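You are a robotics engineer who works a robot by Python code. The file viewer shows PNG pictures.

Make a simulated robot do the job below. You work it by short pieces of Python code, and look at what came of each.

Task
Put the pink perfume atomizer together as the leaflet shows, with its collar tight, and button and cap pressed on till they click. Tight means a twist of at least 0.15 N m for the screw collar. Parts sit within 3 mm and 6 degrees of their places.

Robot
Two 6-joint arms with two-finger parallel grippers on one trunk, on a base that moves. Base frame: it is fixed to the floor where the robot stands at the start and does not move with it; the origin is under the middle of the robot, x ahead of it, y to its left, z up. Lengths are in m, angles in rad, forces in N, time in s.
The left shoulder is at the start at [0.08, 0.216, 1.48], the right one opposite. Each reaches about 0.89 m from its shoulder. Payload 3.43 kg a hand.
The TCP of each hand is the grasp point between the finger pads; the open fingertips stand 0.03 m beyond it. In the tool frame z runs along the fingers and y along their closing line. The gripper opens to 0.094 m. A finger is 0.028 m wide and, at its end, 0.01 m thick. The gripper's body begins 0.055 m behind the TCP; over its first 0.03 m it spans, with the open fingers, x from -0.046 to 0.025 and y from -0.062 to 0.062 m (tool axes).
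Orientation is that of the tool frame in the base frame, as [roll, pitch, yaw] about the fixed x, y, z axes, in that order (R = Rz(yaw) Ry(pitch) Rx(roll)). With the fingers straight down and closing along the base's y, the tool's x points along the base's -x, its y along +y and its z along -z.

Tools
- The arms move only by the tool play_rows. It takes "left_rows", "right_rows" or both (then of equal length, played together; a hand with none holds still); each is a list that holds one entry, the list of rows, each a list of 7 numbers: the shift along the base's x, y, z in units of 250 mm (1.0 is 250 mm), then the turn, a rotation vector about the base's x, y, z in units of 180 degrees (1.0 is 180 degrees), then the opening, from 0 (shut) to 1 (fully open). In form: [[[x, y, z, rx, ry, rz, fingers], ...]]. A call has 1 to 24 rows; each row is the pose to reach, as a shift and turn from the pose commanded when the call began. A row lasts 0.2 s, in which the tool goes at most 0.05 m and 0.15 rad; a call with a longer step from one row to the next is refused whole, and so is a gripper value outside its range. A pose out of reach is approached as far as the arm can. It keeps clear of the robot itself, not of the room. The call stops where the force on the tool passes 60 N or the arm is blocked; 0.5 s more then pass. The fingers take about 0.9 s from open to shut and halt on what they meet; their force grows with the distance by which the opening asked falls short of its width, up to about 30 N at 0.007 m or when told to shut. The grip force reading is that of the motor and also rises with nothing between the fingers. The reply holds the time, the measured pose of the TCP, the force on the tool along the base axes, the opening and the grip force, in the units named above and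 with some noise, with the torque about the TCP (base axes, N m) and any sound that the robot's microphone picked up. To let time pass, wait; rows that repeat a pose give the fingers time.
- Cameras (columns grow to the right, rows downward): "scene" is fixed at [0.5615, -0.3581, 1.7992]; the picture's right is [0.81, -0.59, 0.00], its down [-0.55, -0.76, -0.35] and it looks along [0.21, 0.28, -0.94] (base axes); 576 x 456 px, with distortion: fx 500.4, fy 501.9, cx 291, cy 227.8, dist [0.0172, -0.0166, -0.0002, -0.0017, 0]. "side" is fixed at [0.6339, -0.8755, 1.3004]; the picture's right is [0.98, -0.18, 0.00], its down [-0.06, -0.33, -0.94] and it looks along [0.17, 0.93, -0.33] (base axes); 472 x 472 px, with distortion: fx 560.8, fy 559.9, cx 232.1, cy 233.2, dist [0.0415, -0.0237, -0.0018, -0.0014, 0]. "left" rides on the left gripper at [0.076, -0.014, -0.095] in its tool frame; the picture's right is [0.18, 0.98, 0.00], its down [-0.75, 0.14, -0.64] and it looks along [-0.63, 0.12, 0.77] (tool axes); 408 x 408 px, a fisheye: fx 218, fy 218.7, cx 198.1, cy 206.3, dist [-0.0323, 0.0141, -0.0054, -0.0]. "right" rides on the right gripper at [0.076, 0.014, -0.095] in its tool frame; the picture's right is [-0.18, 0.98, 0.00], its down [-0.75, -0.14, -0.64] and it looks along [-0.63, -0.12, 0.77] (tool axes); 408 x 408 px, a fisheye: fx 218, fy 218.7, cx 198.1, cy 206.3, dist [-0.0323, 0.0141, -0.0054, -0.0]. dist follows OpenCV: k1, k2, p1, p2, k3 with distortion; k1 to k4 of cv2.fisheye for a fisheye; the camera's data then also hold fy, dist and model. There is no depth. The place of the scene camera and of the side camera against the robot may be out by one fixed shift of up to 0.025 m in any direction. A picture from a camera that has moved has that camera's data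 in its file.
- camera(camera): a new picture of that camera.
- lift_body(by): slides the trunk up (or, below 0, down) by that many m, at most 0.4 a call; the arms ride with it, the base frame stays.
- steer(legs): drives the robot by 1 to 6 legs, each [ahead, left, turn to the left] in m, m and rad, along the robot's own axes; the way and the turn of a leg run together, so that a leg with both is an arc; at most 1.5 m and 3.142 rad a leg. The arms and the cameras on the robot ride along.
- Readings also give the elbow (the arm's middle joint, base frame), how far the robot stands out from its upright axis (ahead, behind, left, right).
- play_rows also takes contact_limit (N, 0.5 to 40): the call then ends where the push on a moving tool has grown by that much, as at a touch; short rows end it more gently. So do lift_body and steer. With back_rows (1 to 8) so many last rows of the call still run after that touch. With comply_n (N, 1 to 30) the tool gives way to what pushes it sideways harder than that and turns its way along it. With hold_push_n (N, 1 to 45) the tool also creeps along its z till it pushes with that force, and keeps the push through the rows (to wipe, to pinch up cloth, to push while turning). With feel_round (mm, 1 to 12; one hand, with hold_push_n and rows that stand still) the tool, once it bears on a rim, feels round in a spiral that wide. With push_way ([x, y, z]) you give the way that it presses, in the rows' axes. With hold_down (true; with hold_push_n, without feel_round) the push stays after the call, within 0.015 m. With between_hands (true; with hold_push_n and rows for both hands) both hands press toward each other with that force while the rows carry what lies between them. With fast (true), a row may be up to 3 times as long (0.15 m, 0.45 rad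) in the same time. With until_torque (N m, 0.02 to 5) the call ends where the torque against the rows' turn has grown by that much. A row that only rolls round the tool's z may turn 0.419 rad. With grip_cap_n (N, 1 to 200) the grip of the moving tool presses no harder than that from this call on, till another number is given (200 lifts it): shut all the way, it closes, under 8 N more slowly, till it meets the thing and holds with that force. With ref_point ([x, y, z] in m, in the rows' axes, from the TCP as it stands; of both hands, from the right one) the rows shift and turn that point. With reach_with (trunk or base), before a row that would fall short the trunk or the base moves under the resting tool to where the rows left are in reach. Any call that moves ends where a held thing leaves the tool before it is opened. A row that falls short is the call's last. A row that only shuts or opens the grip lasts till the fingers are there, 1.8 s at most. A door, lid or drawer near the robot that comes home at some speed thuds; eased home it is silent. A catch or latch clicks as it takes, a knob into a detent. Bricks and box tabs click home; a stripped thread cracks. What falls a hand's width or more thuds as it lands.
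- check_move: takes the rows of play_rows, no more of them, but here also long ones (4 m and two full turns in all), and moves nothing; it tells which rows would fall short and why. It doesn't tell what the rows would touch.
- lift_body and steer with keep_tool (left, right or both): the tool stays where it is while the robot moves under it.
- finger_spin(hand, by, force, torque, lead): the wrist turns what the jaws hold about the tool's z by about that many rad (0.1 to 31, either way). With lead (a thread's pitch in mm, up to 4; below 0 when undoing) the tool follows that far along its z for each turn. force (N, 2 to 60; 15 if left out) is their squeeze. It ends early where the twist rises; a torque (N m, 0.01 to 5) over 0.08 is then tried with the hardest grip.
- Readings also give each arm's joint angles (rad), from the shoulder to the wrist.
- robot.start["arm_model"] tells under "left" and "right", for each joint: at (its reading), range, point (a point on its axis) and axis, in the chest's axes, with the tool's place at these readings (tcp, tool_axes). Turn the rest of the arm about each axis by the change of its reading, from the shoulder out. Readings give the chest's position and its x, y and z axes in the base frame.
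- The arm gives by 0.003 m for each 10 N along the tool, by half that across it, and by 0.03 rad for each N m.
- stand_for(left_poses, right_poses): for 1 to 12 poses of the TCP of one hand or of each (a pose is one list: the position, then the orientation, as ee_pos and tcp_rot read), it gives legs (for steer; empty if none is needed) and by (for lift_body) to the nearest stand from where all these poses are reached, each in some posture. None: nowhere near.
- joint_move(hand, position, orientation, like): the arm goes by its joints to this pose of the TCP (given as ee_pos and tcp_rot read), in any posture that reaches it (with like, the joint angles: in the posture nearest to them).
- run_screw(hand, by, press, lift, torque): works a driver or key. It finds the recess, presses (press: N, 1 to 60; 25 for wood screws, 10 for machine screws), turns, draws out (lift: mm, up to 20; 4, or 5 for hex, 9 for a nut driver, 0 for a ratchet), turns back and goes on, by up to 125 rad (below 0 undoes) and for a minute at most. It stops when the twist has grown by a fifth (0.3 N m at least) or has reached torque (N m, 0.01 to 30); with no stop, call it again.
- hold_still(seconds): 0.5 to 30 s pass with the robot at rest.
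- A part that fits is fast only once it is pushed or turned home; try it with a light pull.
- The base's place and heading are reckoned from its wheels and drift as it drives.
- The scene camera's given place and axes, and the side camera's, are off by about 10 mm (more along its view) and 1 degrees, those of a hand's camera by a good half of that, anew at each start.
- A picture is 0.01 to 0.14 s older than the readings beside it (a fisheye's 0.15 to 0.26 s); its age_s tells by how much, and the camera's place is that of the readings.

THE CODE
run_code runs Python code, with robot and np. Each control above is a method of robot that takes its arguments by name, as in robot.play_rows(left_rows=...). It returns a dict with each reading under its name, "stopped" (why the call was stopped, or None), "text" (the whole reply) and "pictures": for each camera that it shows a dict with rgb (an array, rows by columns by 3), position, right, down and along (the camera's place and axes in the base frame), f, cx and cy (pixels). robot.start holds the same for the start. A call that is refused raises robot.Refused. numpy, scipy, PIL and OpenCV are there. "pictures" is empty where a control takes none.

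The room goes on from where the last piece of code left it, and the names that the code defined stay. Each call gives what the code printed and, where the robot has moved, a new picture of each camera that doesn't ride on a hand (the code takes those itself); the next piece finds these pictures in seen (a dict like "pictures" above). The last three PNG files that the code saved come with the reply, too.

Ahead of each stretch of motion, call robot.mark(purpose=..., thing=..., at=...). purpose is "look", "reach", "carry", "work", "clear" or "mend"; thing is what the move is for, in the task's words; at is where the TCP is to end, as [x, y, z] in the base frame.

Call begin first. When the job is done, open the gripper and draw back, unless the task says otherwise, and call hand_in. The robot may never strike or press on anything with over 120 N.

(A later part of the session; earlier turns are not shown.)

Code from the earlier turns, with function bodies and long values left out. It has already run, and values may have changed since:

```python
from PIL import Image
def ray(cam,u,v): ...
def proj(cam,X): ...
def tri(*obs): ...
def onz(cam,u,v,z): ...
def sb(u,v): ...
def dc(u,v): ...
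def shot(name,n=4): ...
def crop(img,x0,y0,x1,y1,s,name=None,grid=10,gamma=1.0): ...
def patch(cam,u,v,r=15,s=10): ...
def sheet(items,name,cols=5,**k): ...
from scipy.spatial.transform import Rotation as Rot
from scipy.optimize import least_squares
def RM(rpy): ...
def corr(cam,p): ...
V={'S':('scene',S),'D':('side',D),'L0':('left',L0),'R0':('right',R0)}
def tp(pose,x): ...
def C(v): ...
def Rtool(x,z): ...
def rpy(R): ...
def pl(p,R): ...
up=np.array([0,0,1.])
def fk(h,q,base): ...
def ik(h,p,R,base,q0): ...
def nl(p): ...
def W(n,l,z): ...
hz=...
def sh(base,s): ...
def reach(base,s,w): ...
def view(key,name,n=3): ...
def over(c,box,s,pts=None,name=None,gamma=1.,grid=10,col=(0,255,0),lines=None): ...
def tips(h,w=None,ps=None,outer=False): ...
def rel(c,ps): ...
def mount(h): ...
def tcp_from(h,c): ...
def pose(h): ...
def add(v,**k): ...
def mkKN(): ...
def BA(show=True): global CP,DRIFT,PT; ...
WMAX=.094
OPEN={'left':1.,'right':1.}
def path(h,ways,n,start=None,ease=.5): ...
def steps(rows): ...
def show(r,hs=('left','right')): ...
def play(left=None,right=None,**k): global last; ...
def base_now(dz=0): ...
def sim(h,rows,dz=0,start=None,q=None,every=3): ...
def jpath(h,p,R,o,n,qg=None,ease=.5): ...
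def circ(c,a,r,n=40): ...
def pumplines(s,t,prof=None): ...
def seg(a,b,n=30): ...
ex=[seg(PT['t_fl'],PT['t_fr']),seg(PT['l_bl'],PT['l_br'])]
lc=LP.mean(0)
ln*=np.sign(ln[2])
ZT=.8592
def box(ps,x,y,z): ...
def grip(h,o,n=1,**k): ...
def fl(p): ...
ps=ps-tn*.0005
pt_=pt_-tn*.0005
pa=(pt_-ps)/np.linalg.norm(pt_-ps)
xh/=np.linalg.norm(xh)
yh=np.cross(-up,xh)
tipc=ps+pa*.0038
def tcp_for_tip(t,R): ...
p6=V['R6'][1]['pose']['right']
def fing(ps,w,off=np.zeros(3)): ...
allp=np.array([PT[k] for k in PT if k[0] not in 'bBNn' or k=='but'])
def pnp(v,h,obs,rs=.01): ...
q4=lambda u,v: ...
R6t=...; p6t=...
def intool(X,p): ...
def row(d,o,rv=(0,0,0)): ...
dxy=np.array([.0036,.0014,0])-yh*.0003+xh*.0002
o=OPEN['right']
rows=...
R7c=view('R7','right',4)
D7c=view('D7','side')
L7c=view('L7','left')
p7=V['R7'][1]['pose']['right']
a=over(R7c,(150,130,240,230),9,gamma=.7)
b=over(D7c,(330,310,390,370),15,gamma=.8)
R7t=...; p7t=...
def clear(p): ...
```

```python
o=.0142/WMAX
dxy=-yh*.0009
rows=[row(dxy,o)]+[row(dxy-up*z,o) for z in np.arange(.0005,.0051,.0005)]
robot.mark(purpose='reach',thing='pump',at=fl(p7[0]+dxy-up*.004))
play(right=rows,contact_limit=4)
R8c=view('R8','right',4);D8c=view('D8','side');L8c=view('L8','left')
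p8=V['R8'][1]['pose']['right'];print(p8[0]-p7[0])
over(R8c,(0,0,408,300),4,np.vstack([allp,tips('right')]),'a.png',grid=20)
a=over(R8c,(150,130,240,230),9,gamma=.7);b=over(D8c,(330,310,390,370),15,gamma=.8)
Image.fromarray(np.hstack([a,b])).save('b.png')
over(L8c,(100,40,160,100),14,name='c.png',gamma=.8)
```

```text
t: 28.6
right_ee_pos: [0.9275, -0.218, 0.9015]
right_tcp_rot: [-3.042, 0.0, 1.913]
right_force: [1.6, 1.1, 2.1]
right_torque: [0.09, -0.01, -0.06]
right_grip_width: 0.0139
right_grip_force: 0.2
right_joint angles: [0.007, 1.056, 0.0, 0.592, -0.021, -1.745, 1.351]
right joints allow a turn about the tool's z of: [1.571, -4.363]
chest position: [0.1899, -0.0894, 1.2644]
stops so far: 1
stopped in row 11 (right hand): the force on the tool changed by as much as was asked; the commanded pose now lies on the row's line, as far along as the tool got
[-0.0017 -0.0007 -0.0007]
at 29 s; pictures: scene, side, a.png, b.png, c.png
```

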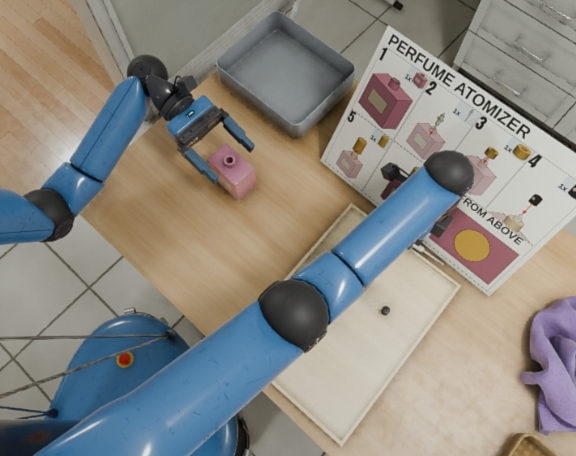

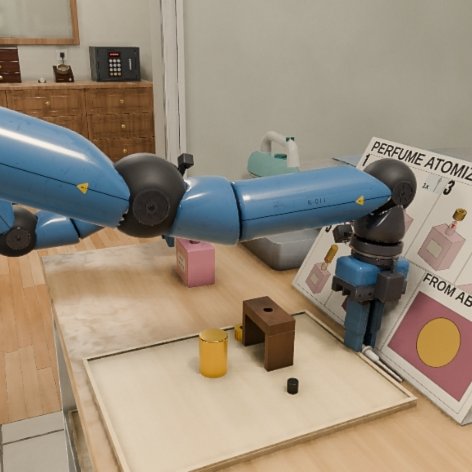

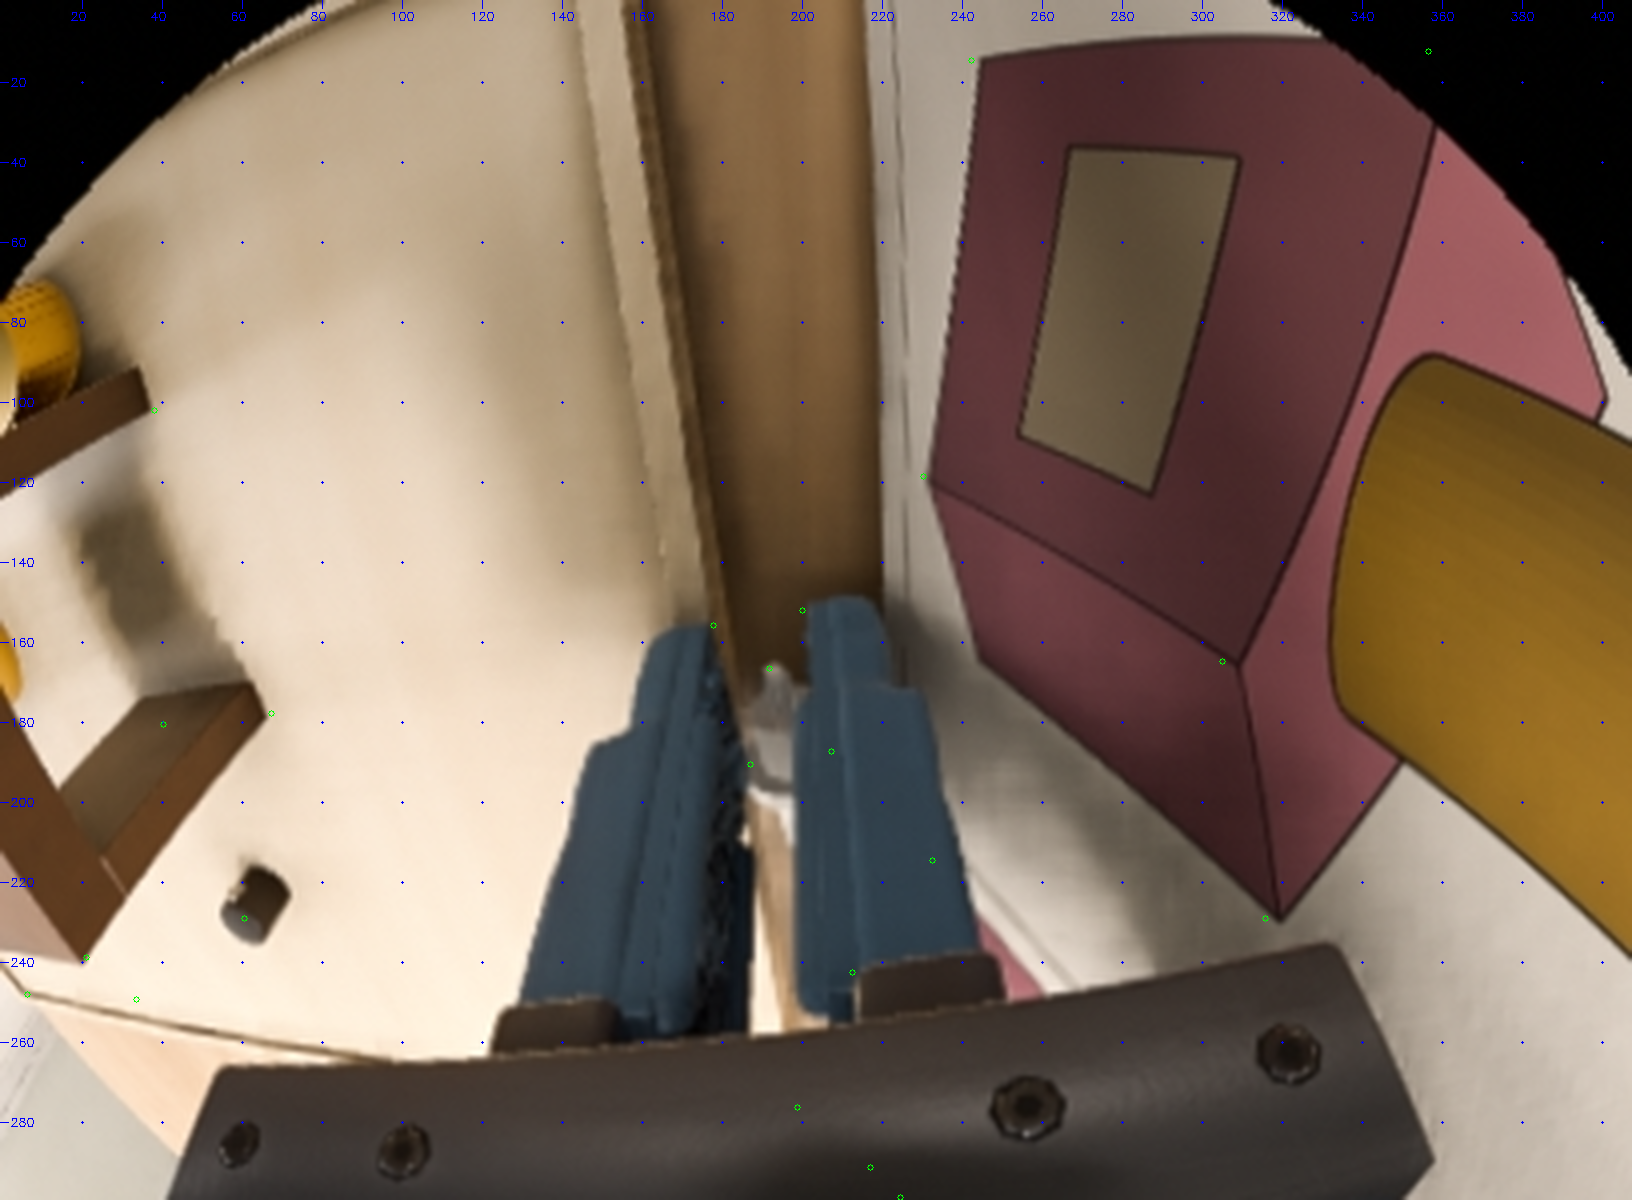

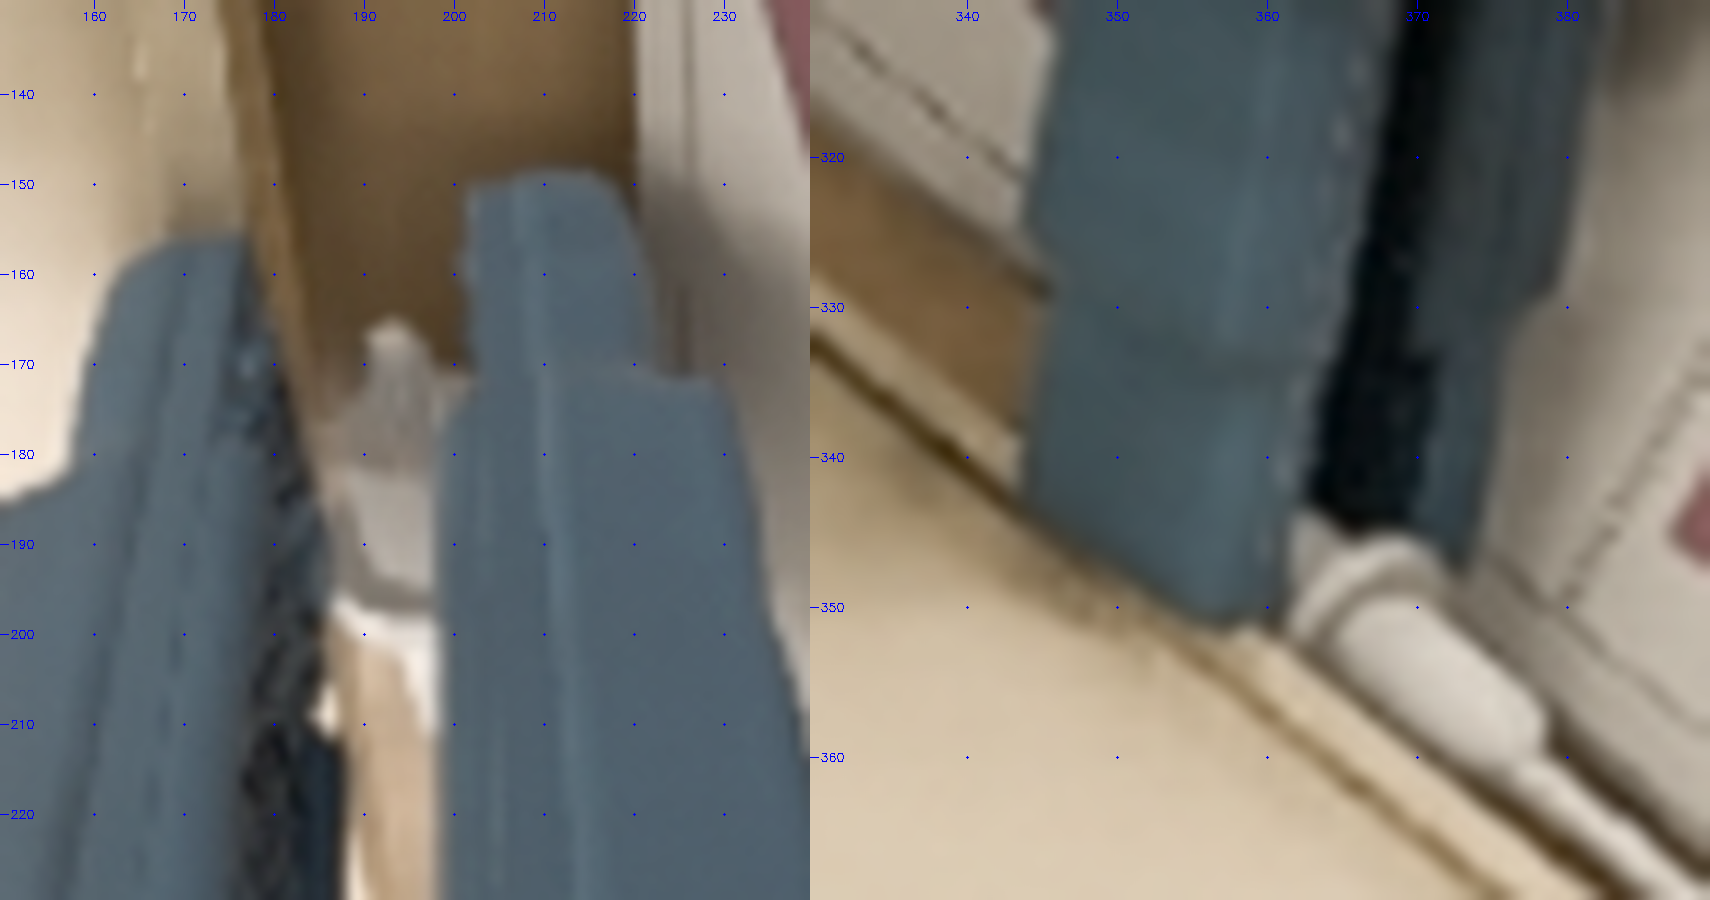

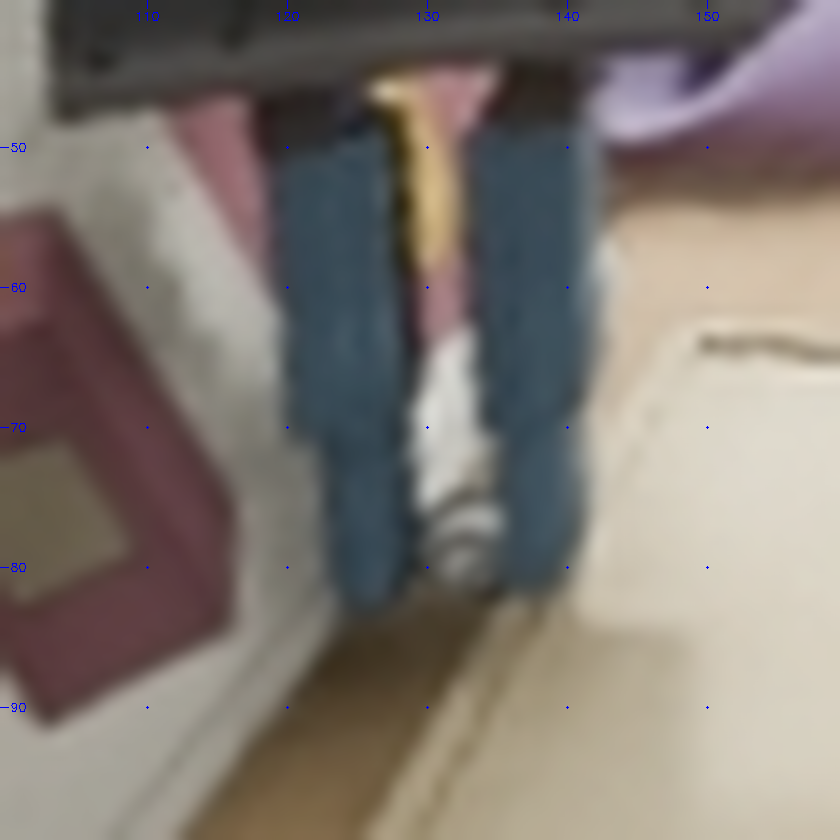

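```python
R8t,p8t=pnp('R8','right',[('k1',q4(981,58)),('k3',q4(929,480)),('k5',q4(1239,665)),('k4',q4(1281,920)),('sb1',q4(151,409)),('sb2',q4(267,716)),('s_fr',q4(83,964)),('but',q4(244,924))])
print('pump in tool',intool([ps,ps+pa*.0085,ps+pa*.0195,pt_],p8t));print(tp(p8t,[0,0,.03]));clear(p8t)
robot.mark(purpose='reach',thing='pump',at=fl(p8[0]))
grip('right',0,grip_cap_n=5)
R9c=view('R9','right',4);D9c=view('D9','side');L9c=view('L9','left')
a=over(R9c,(150,130,240,230),9,gamma=.7);b=over(D9c,(330,310,420,400),10,gamma=.8)
Image.fromarray(np.hstack([a,b])).save('b.png')
over(L9c,(100,40,160,100),14,name='c.png',gamma=.8)
```

```text
offset [-0.0011 -0.0005 -0.0012  0.0048 -0.0053  0.0014] rms 0.31917835820627777
pump in tool [[ 0.004   0.0005  0.0304]
 [-0.0044  0.0006  0.0312]
 [-0.0154  0.0006  0.0323]
 [-0.0839  0.0011  0.039 ]]
[ 0.9218 -0.219   0.8721]
far tip 0.0011
far step 0.0049
rail 0.0083
box 0.0331
cam 0.0462
t: 29.9
right_ee_pos: [0.9278, -0.2183, 0.9016]
right_tcp_rot: [-3.042, -0.002, 1.913]
right_force: [0.9, 0.9, 1.8]
right_mean force: [0.69, 0.55, 1.51]
right_torque: [-0.01, 0.0, -0.01]
right_grip_width: 0.0106
right_grip_force: 5.5
right_joint angles: [0.007, 1.058, 0.0, 0.59, -0.021, -1.744, 1.349]
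right joints allow a turn about the tool's z of: [1.571, -4.363]
chest position: [0.1899, -0.0895, 1.2644]
stops so far: 1
at 30 s; pictures: scene, side, b.png, c.png
```

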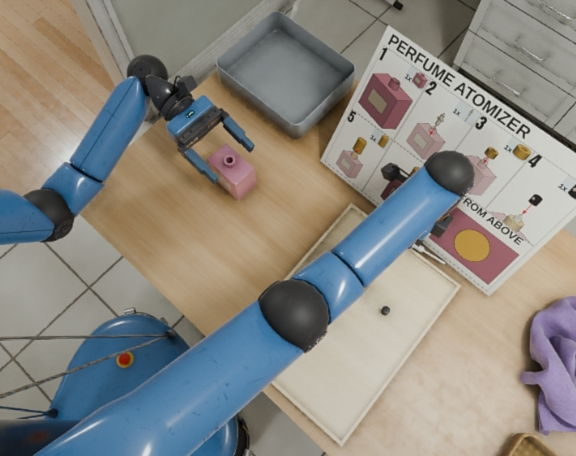

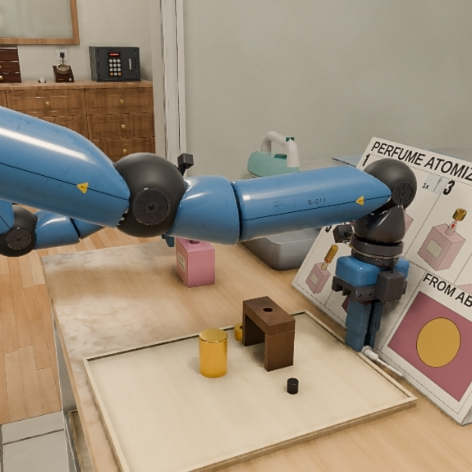

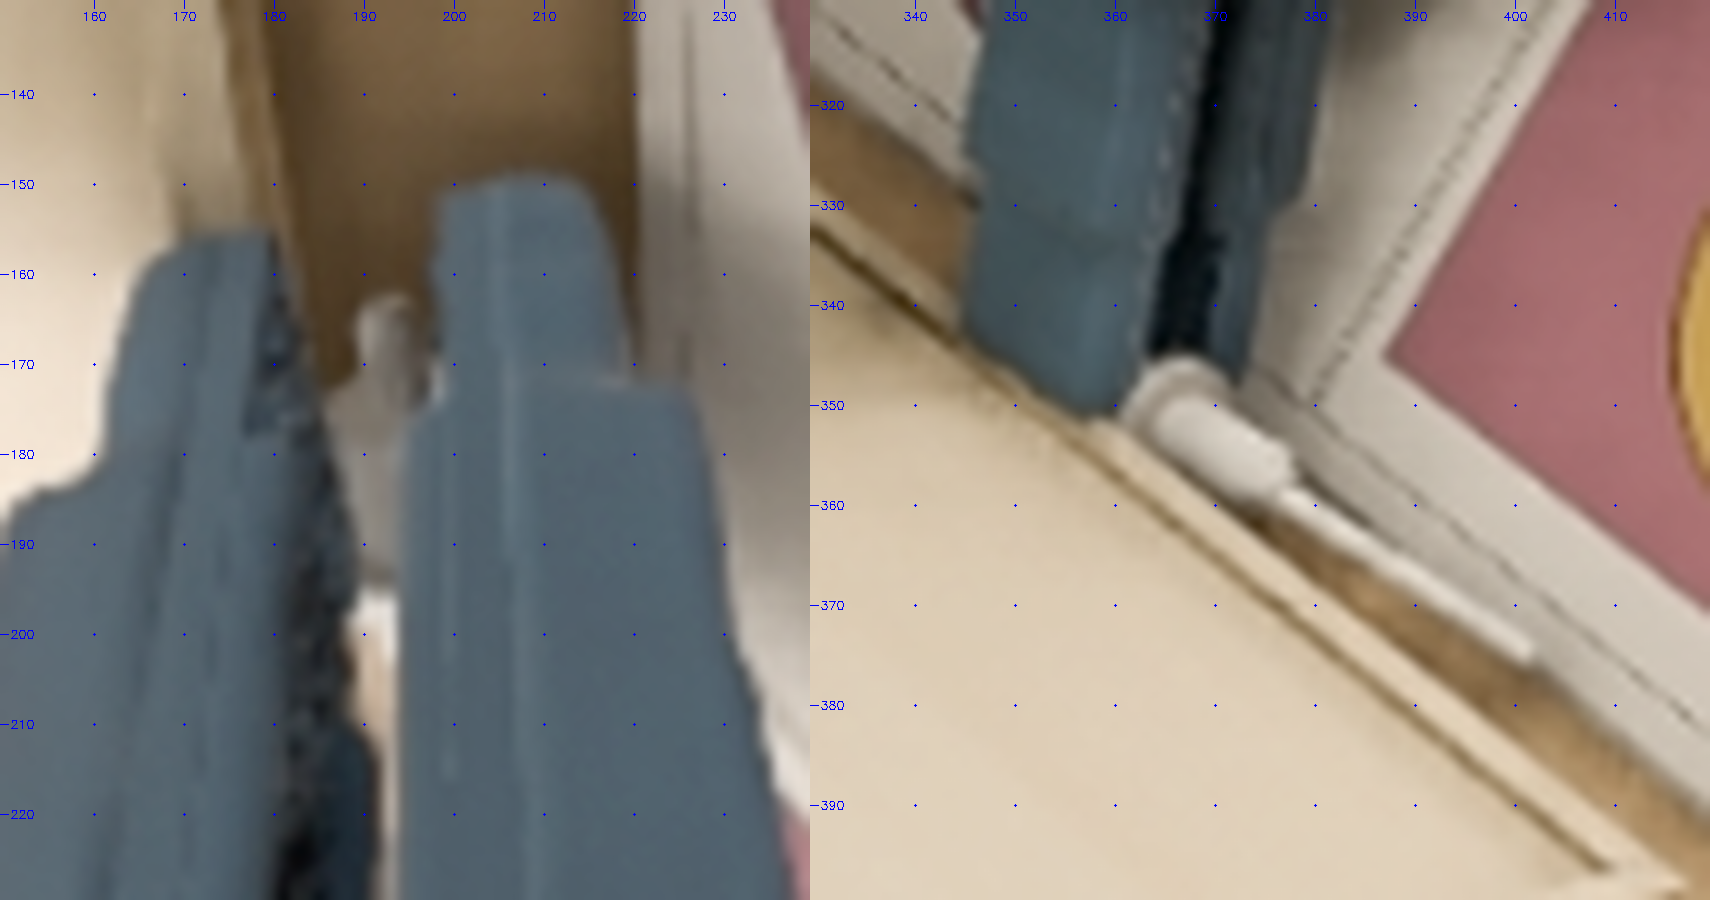

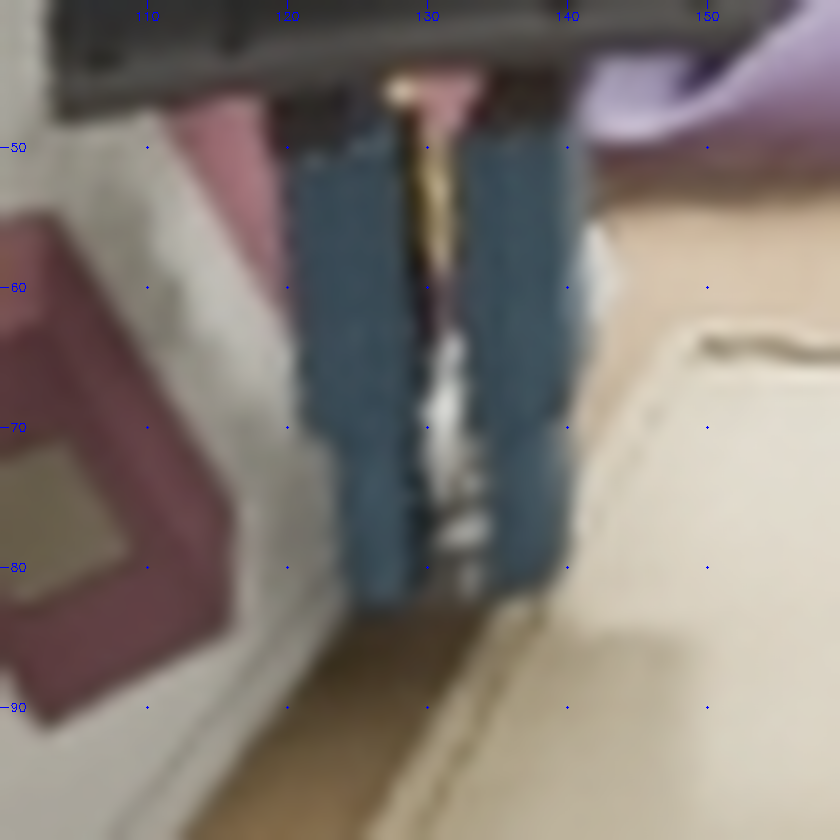

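```python
p9=pose('right')
Rv=Rtool(xh,-up)
tg=p9[0]+up*.03-yh*.04
rr=path('right',[(p9[0]+up*.019-yh*.001,None,0),(tg,Rv,0)],7,ease=.7)
robot.mark(purpose='carry',thing='pump',at=fl(W(.704,-.086,.96)))
play(right=rr)
R10c=view('R10','right',4);D10c=view('D10','side');L10c=view('L10','left');S10c=view('S10','scene')
a=over(R10c,(150,130,240,230),9,gamma=.7);b=over(D10c,(310,290,400,380),10,gamma=.8)
Image.fromarray(np.hstack([a,b])).save('b.png')
over(L10c,(120,30,180,90),14,name='c.png',gamma=.8)
```

```text
t: 31.8
right_ee_pos: [0.8877, -0.2297, 0.9312]
right_tcp_rot: [-3.14, 0.004, 1.908]
right_force: [0.1, 0.8, -0.2]
right_torque: [-0.05, -0.02, -0.02]
right_grip_width: 0.0107
right_grip_force: 6.6
right_joint angles: [0.024, 0.812, 0.0, 1.178, -0.005, -1.99, 1.339]
right joints allow a turn about the tool's z of: [1.571, -4.189]
chest position: [0.1901, -0.0896, 1.2644]
stops so far: 1
at 32 s; pictures: scene, side, b.png, c.png
```

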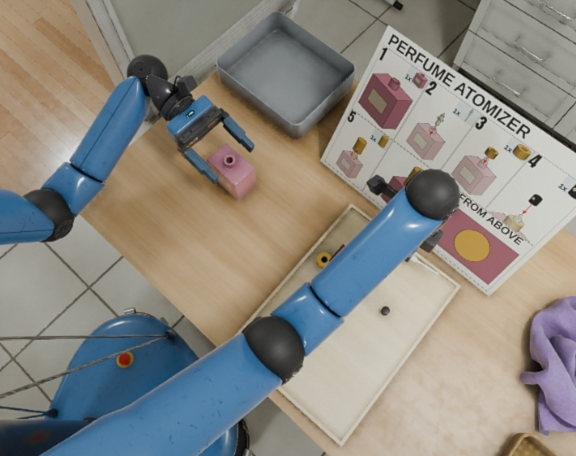

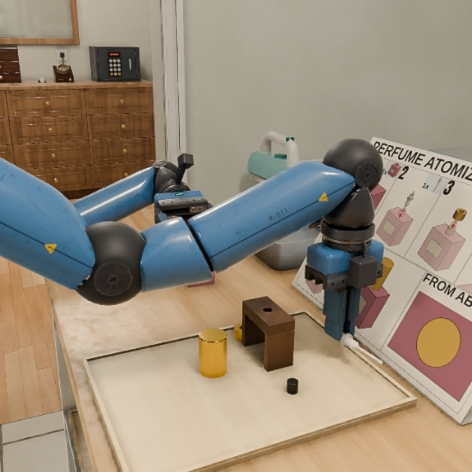

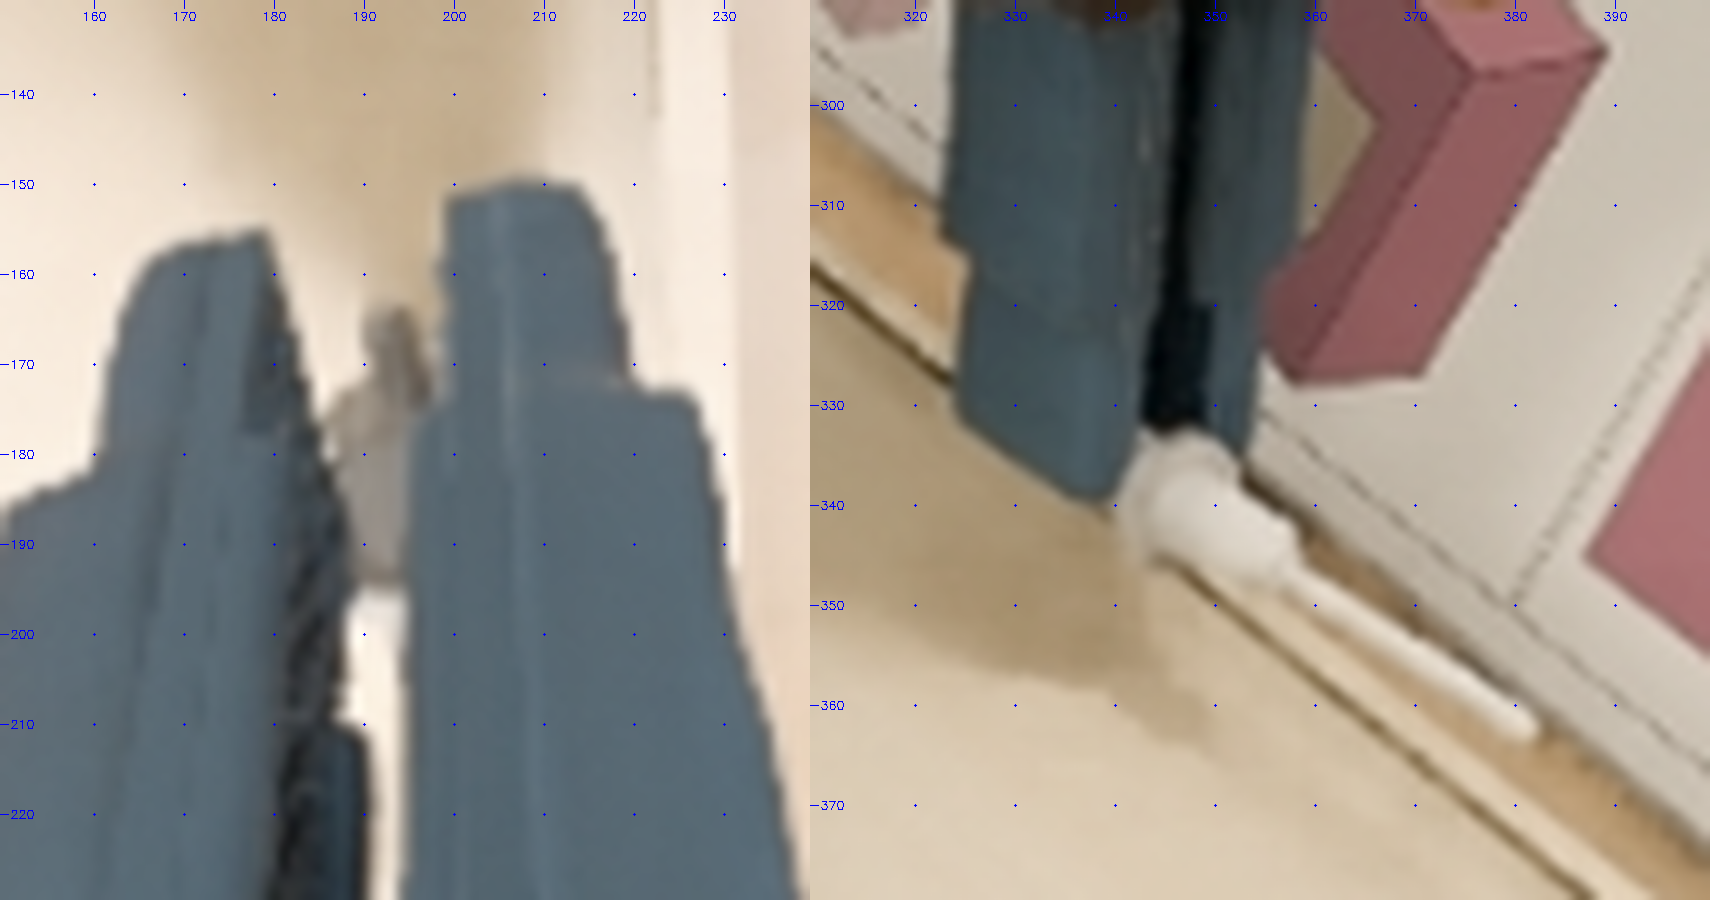

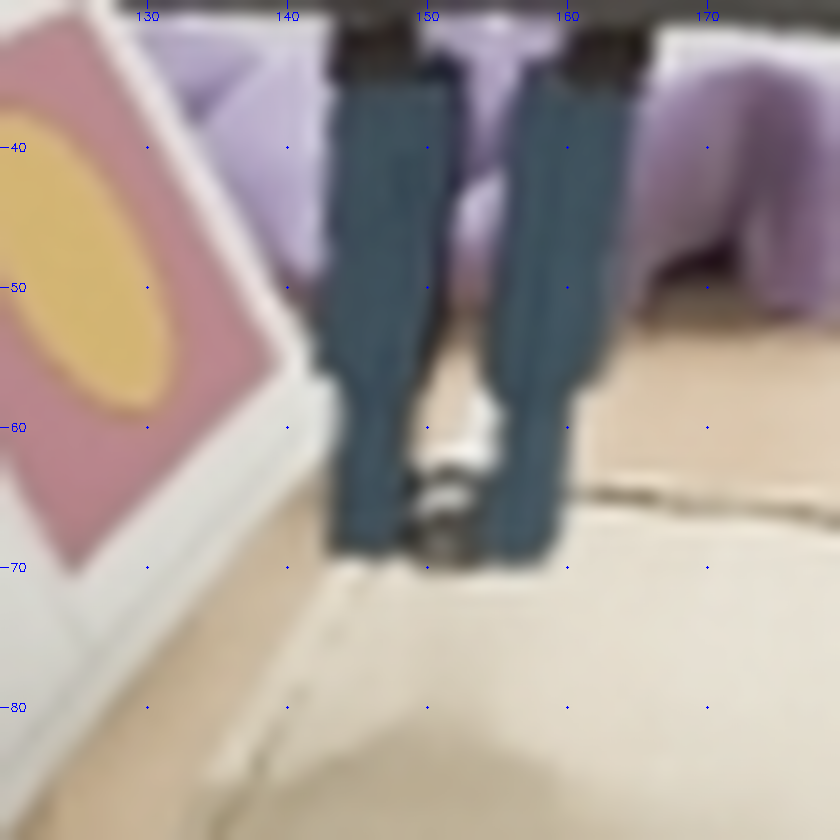

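```python
for c,p,uv in((C('D9'),p8t,(401.3,374.7)),(D10c,V['D10'][1]['pose']['right'],(381.2,362.3))):
    o_,d_=ray(c,*uv);o_=intool(o_,p);d_=d_@p[1]
    print('len',o_+d_*(-.0835-o_[0])/d_[0],'plane',o_+d_*(0-o_[1])/d_[1])
Nn=onz(L10c,201.7,192.5,.9445);print(Nn,nl(Nn),onz(S10c,229.6,159.7,.9445))
a=over(L10c,(140,150,250,280),7,[Nn]);b=over(S10c,(195,135,265,205),13,[Nn])
Image.fromarray(np.hstack([a,b])).save('a.png')
```

```text
len [-0.0835  0.0005  0.0303] plane [-0.0839  0.      0.0299]
len [-0.0835 -0.0016  0.0303] plane [-0.082   0.      0.0317]
[0.7222 0.0866 0.9445] [ 0.7246 -0.0637  0.9445] [0.7231 0.0854 0.9445]
at 32 s; pictures: a.png
```

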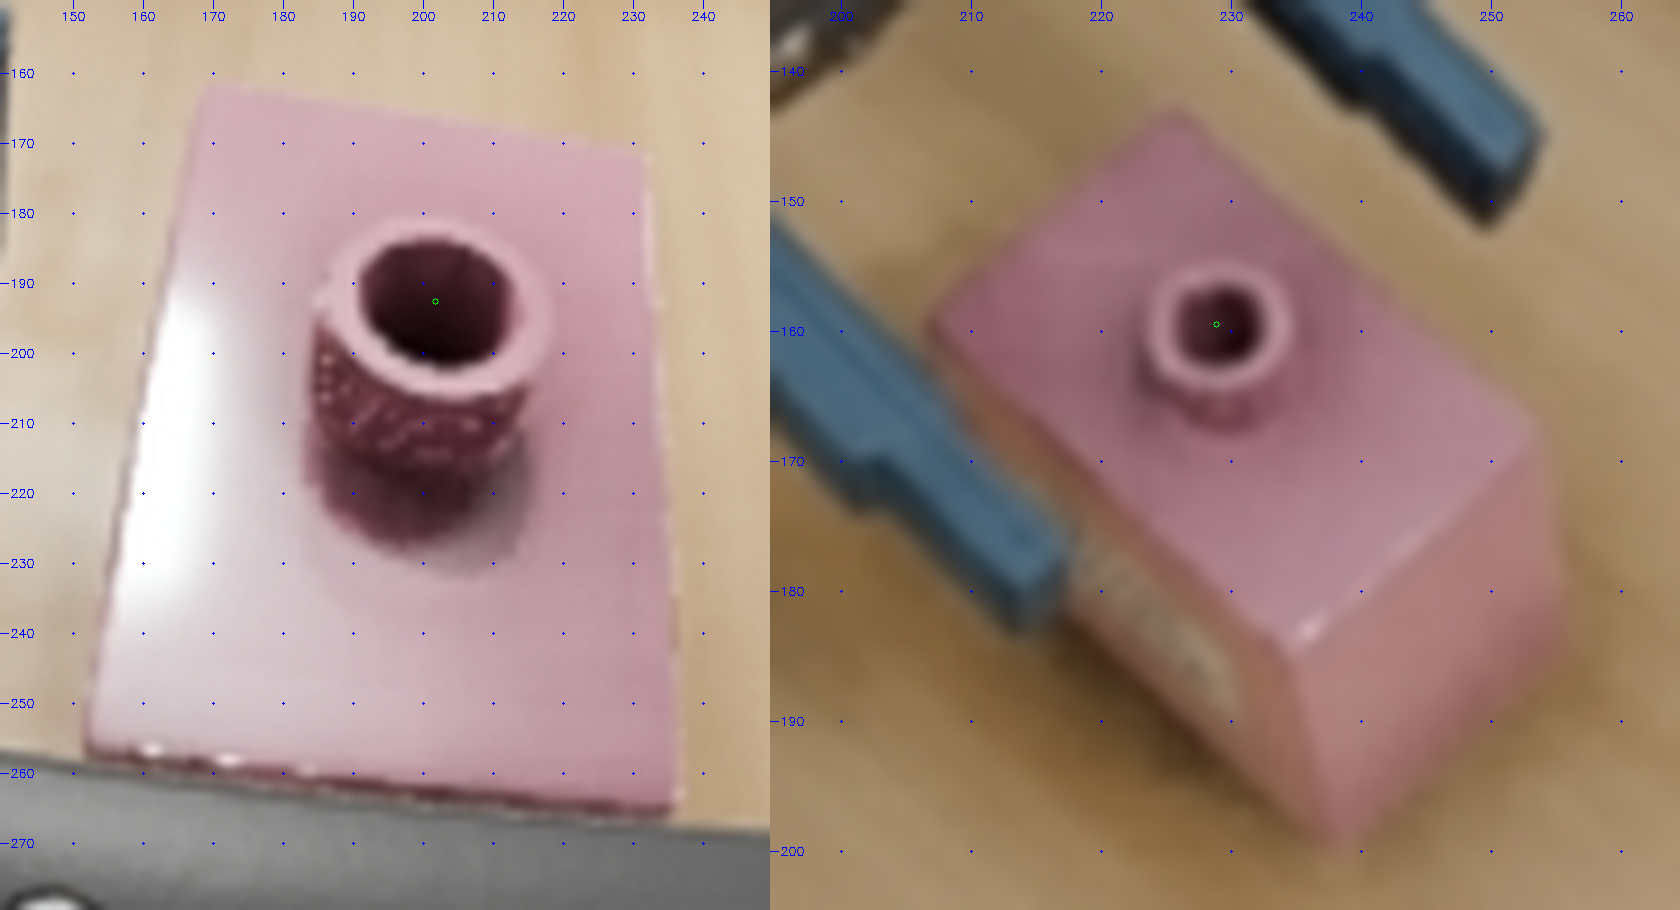

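```python
cs=np.array([onz(L10c,*p,.930) for p in[(168.7,161.5),(232.3,171.8),(235.5,266),(151.5,256)]]);print(cs,cs.mean(0))
bl_=cs[3]-cs[0]+cs[2]-cs[1];bl_/=np.linalg.norm(bl_);print(bl_)
N=np.array([.7225,.0862,.9445])
a=np.radians(14);RL=Rtool(up,-bl_*np.cos(a)-up*np.sin(a));pL=N*[1,1,0]+bl_*.033+up*(ZT+.047)
robot.mark(purpose='carry',thing='pump',at=fl(N-hz(52)*.0325+up*.019))
last=robot.lift_body(by=.158,keep_tool='left');show(last)
Ri=Rtool(up,hz(52)+up*0)@Rot.from_rotvec([0,.02,0]).as_matrix()
TIP=np.array([-.0835,0,.0305]);FLG=np.array([-.0185,0,.0324])
print('pump axis',Ri@(FLG-TIP)/.065)
ph=N+up*.014-Ri@TIP
rr=jpath('right',ph,Ri,0,22,qg=[-.3,0,0,1.55,1.6,-.5,1.5]);print(steps(rr))
sim('right',rr,every=2)
p0=pose('right')
print([nl(p0[0]+np.array(w[:3])*.25+Rot.from_rotvec(np.array(w[3:6])*np.pi).as_matrix()@p0[1]@TIP).round(3).tolist() for w in rr[::2]])
rl=path('left',[(pL,RL,OPEN['left'])],14);sim('left',rl,every=6)
```

```text
[[0.7539 0.0535 0.93  ]
 [0.7032 0.044  0.93  ]
 [0.69   0.1217 0.93  ]
 [0.7395 0.1306 0.93  ]] [0.7216 0.0874 0.93  ]
[-0.1756  0.9845  0.    ]
t: 34.6
left_ee_pos: [0.722, 0.1007, 0.9518]
left_tcp_rot: [3.136, -1.323, -1.38]
left_force: [0.0, -0.7, 0.4]
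left_torque: [-0.01, 0.0, 0.0]
left_grip_width: 0.0826
left_grip_force: 0.1
left_joint angles: [0.216, 0.368, 0.0, 1.018, 1.297, -1.679, 1.351]
right_ee_pos: [0.8874, -0.2308, 1.0883]
right_tcp_rot: [-3.139, 0.003, 1.908]
right_force: [0.0, -1.5, 0.2]
right_torque: [0.03, -0.01, -0.01]
right_grip_width: 0.0107
right_grip_force: 6.5
right_joint angles: [0.024, 0.81, 0.0, 1.173, -0.005, -1.986, 1.339]
chest position: [0.191, -0.0881, 1.4215]
stops so far: 1
pump axis [0.0041 0.0083 1.0004]
q1 [-0.34  0.01  0.    1.61  1.54 -0.64  1.62] 8.51829524362031e-12
(np.float64(0.031578451187705935), np.float64(0.130646771984074))
0 [ 0.02  0.79  0.    1.18  0.03 -1.95  1.34] 0.0 tcp [ 0.825 -0.396  1.08 ] wrist [ 0.821 -0.401  1.285] elbow [ 0.515 -0.373  1.194]
2 [-0.    0.75  0.    1.2   0.11 -1.88  1.36] 0.0 tcp [ 0.829 -0.368  1.063] wrist [ 0.813 -0.389  1.267] elbow [ 0.506 -0.366  1.182]
4 [-0.03  0.69  0.    1.23  0.22 -1.78  1.38] 0.0 tcp [ 0.832 -0.329  1.045] wrist [ 0.802 -0.373  1.243] elbow [ 0.492 -0.358  1.167]
6 [-0.07  0.62  0.    1.28  0.38 -1.65  1.41] 0.0 tcp [ 0.829 -0.278  1.027] wrist [ 0.785 -0.352  1.212] elbow [ 0.472 -0.349  1.147]
8 [-0.11  0.52  0.    1.33  0.56 -1.49  1.44] 0.0 tcp [ 0.818 -0.217  1.015] wrist [ 0.759 -0.328  1.177] elbow [ 0.444 -0.339  1.126]
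10 [-0.16  0.41  0.    1.39  0.77 -1.31  1.48] 0.0 tcp [ 0.798 -0.161  1.013] wrist [ 0.727 -0.305  1.14 ] elbow [ 0.41  -0.332  1.104]
12 [-0.21  0.3   0.    1.45  0.98 -1.13  1.52] 0.0 tcp [ 0.774 -0.119  1.021] wrist [ 0.691 -0.285  1.107] elbow [ 0.375 -0.327  1.087]
14 [-0.25  0.21  0.    1.5   1.16 -0.97  1.55] 0.0 tcp [ 0.75  -0.096  1.03 ] wrist [ 0.656 -0.27   1.081] elbow [ 0.341 -0.327  1.075]
16 [-0.29  0.13  0.    1.54  1.31 -0.84  1.58] 0.0 tcp [ 0.732 -0.087  1.037] wrist [ 0.626 -0.261  1.062] elbow [ 0.314 -0.329  1.067]
18 [-0.32  0.07  0.    1.57  1.42 -0.74  1.6 ] 0.0 tcp [ 0.718 -0.086  1.04 ] wrist [ 0.603 -0.255  1.049] elbow [ 0.293 -0.332  1.063]
20 [-0.34  0.03  0.    1.6   1.51 -0.67  1.61] 0.0 tcp [ 0.709 -0.088  1.041] wrist [ 0.586 -0.252  1.041] elbow [ 0.278 -0.334  1.061]
21 [-0.34  0.01  0.    1.61  1.54 -0.64  1.62] 0.0 tcp [ 0.705 -0.09   1.041] wrist [ 0.579 -0.251  1.037] elbow [ 0.271 -0.336  1.06 ]
[[0.838, -0.477, 1.047], [0.847, -0.447, 1.026], [0.854, -0.403, 1.001], [0.858, -0.343, 0.974], [0.852, -0.271, 0.952], [0.834, -0.198, 0.941], [0.809, -0.14, 0.942], [0.782, -0.101, 0.947], [0.759, -0.08, 0.953], [0.742, -0.07, 0.956], [0.73, -0.065, 0.958]]
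0 [ 0.22  0.37  0.    1.01  1.3  -1.68  1.34] 0.0 tcp [ 0.725 -0.049  0.949] wrist [0.729 0.15  0.999] elbow [0.428 0.107 1.097]
6 [ 0.23  0.41  0.    0.88  1.28 -1.67  1.25] 0.0 tcp [ 0.725 -0.041  0.928] wrist [0.73  0.158 0.978] elbow [0.44  0.112 1.104]
12 [ 0.25  0.47  0.    0.7   1.26 -1.66  1.13] 0.0 tcp [ 0.726 -0.032  0.908] wrist [0.732 0.167 0.957] elbow [0.458 0.118 1.115]
13 [ 0.25  0.47  0.    0.69  1.26 -1.66  1.12] 0.0 tcp [ 0.726 -0.031  0.906] wrist [0.732 0.168 0.956] elbow [0.46  0.119 1.116]
at 35 s; pictures: scene, side
```

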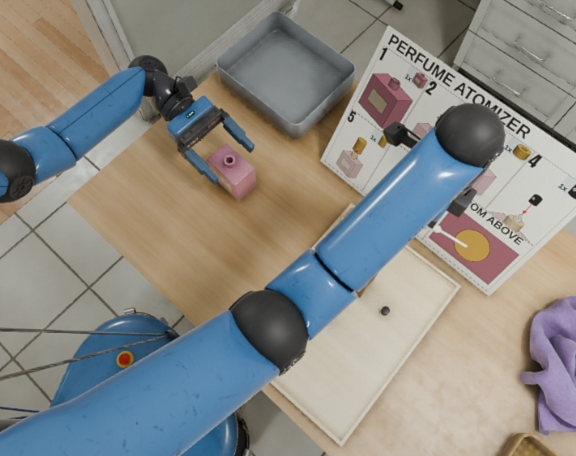

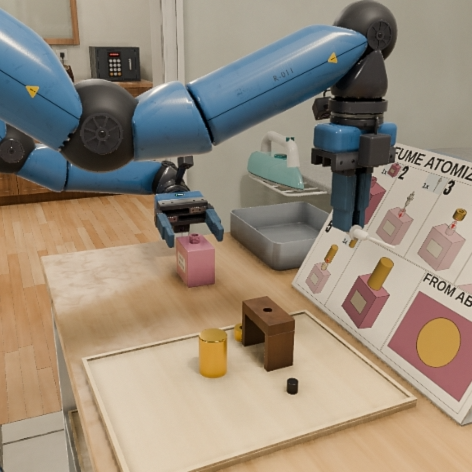

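```python
n=22;u=np.arange(1,n+1)/n;s=u-.5*np.sin(2*np.pi*u)/(2*np.pi)
A=np.array(rr);A[:,2]=A[-1,2]*s;A[:,:2]=.5*A[:,:2]+.5*np.outer(s,A[-1,:2]);rr=A.tolist()
sim('right',rr,every=4)
rl=path('left',[(pL,RL,OPEN['left'])],9)
rl=rl+[rl[-1][:6]+[o] for o in(.75,.65,.58)]+[rl[-1][:6]+[0.]]*10
print(steps(rr),len(rl))
play(rl,rr)
R11c=view('R11','right',2);D11c=view('D11','side');L11c=view('L11','left')
p11=V['R11'][1]['pose']['right'];print(p11[0],ph,V['R11'][1]['pose']['left'][0],pL)
def plines(p): return pumplines(tp(p,TIP+(FLG-TIP)/.065*.088),tp(p,TIP))
over(L11c,(110,0,310,200),6,[N],lines=plines(p11),name='a.png')
over(D11c,(140,150,250,290),8,[N],lines=plines(p11),name='b.png')
over(R11c,(60,60,360,300),4,[N],name='c.png',grid=20)
```

```text
0 [ 0.02  0.79  0.    1.2   0.03 -1.98  1.34] 0.0 tcp [ 0.823 -0.398  1.086] wrist [ 0.818 -0.403  1.291] elbow [ 0.515 -0.374  1.194]
4 [-0.    0.69  0.    1.36  0.24 -1.91  1.38] 0.0 tcp [ 0.819 -0.345  1.081] wrist [ 0.789 -0.388  1.279] elbow [ 0.491 -0.366  1.166]
8 [-0.04  0.51  0.    1.53  0.59 -1.69  1.49] 0.0 tcp [ 0.799 -0.254  1.071] wrist [ 0.74  -0.365  1.233] elbow [ 0.44  -0.354  1.123]
12 [-0.12  0.27  0.    1.61  0.98 -1.28  1.58] 0.0 tcp [ 0.761 -0.162  1.058] wrist [ 0.678 -0.329  1.145] elbow [ 0.365 -0.341  1.083]
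16 [-0.23  0.1   0.    1.61  1.3  -0.91  1.61] 0.0 tcp [ 0.727 -0.112  1.048] wrist [ 0.621 -0.286  1.073] elbow [ 0.306 -0.335  1.065]
20 [-0.32  0.02  0.    1.6   1.5  -0.68  1.62] 0.0 tcp [ 0.708 -0.092  1.042] wrist [ 0.586 -0.257  1.042] elbow [ 0.276 -0.335  1.06 ]
21 [-0.34  0.01  0.    1.61  1.54 -0.64  1.62] 0.0 tcp [ 0.705 -0.09   1.041] wrist [ 0.579 -0.251  1.037] elbow [ 0.271 -0.336  1.06 ]
(np.float64(0.02685834049677779), np.float64(0.130646771984074)) 22
t: 39.5
left_ee_pos: [0.7152, 0.1198, 0.9077]
left_tcp_rot: [3.128, -1.326, -1.38]
left_force: [0.0, 0.6, 0.3]
left_torque: [-0.18, 0.0, -0.02]
left_grip_width: 0.0564
left_grip_force: 18.5
left_joint angles: [0.258, 0.475, 0.0, 0.691, 1.262, -1.663, 1.129]
right_ee_pos: [0.707, 0.0554, 1.042]
right_tcp_rot: [0.017, -1.549, -2.048]
right_force: [-0.1, 0.6, 0.0]
right_torque: [0.0, -0.01, 0.01]
right_grip_width: 0.0107
right_grip_force: 6.8
right_joint angles: [-0.344, 0.007, 0.0, 1.613, 1.539, -0.637, 1.625]
left joints allow a turn about the tool's z of: [4.014, -1.745]
right joints allow a turn about the tool's z of: [1.396, -4.538]
chest position: [0.1906, -0.0881, 1.4215]
stops so far: 1
[0.7072 0.0552 1.0413] [0.7083 0.0573 1.0414] [0.7169 0.1198 0.9078] [0.7167 0.1187 0.9062]
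at 39 s; pictures: scene, side, a.png, b.png, c.png
```

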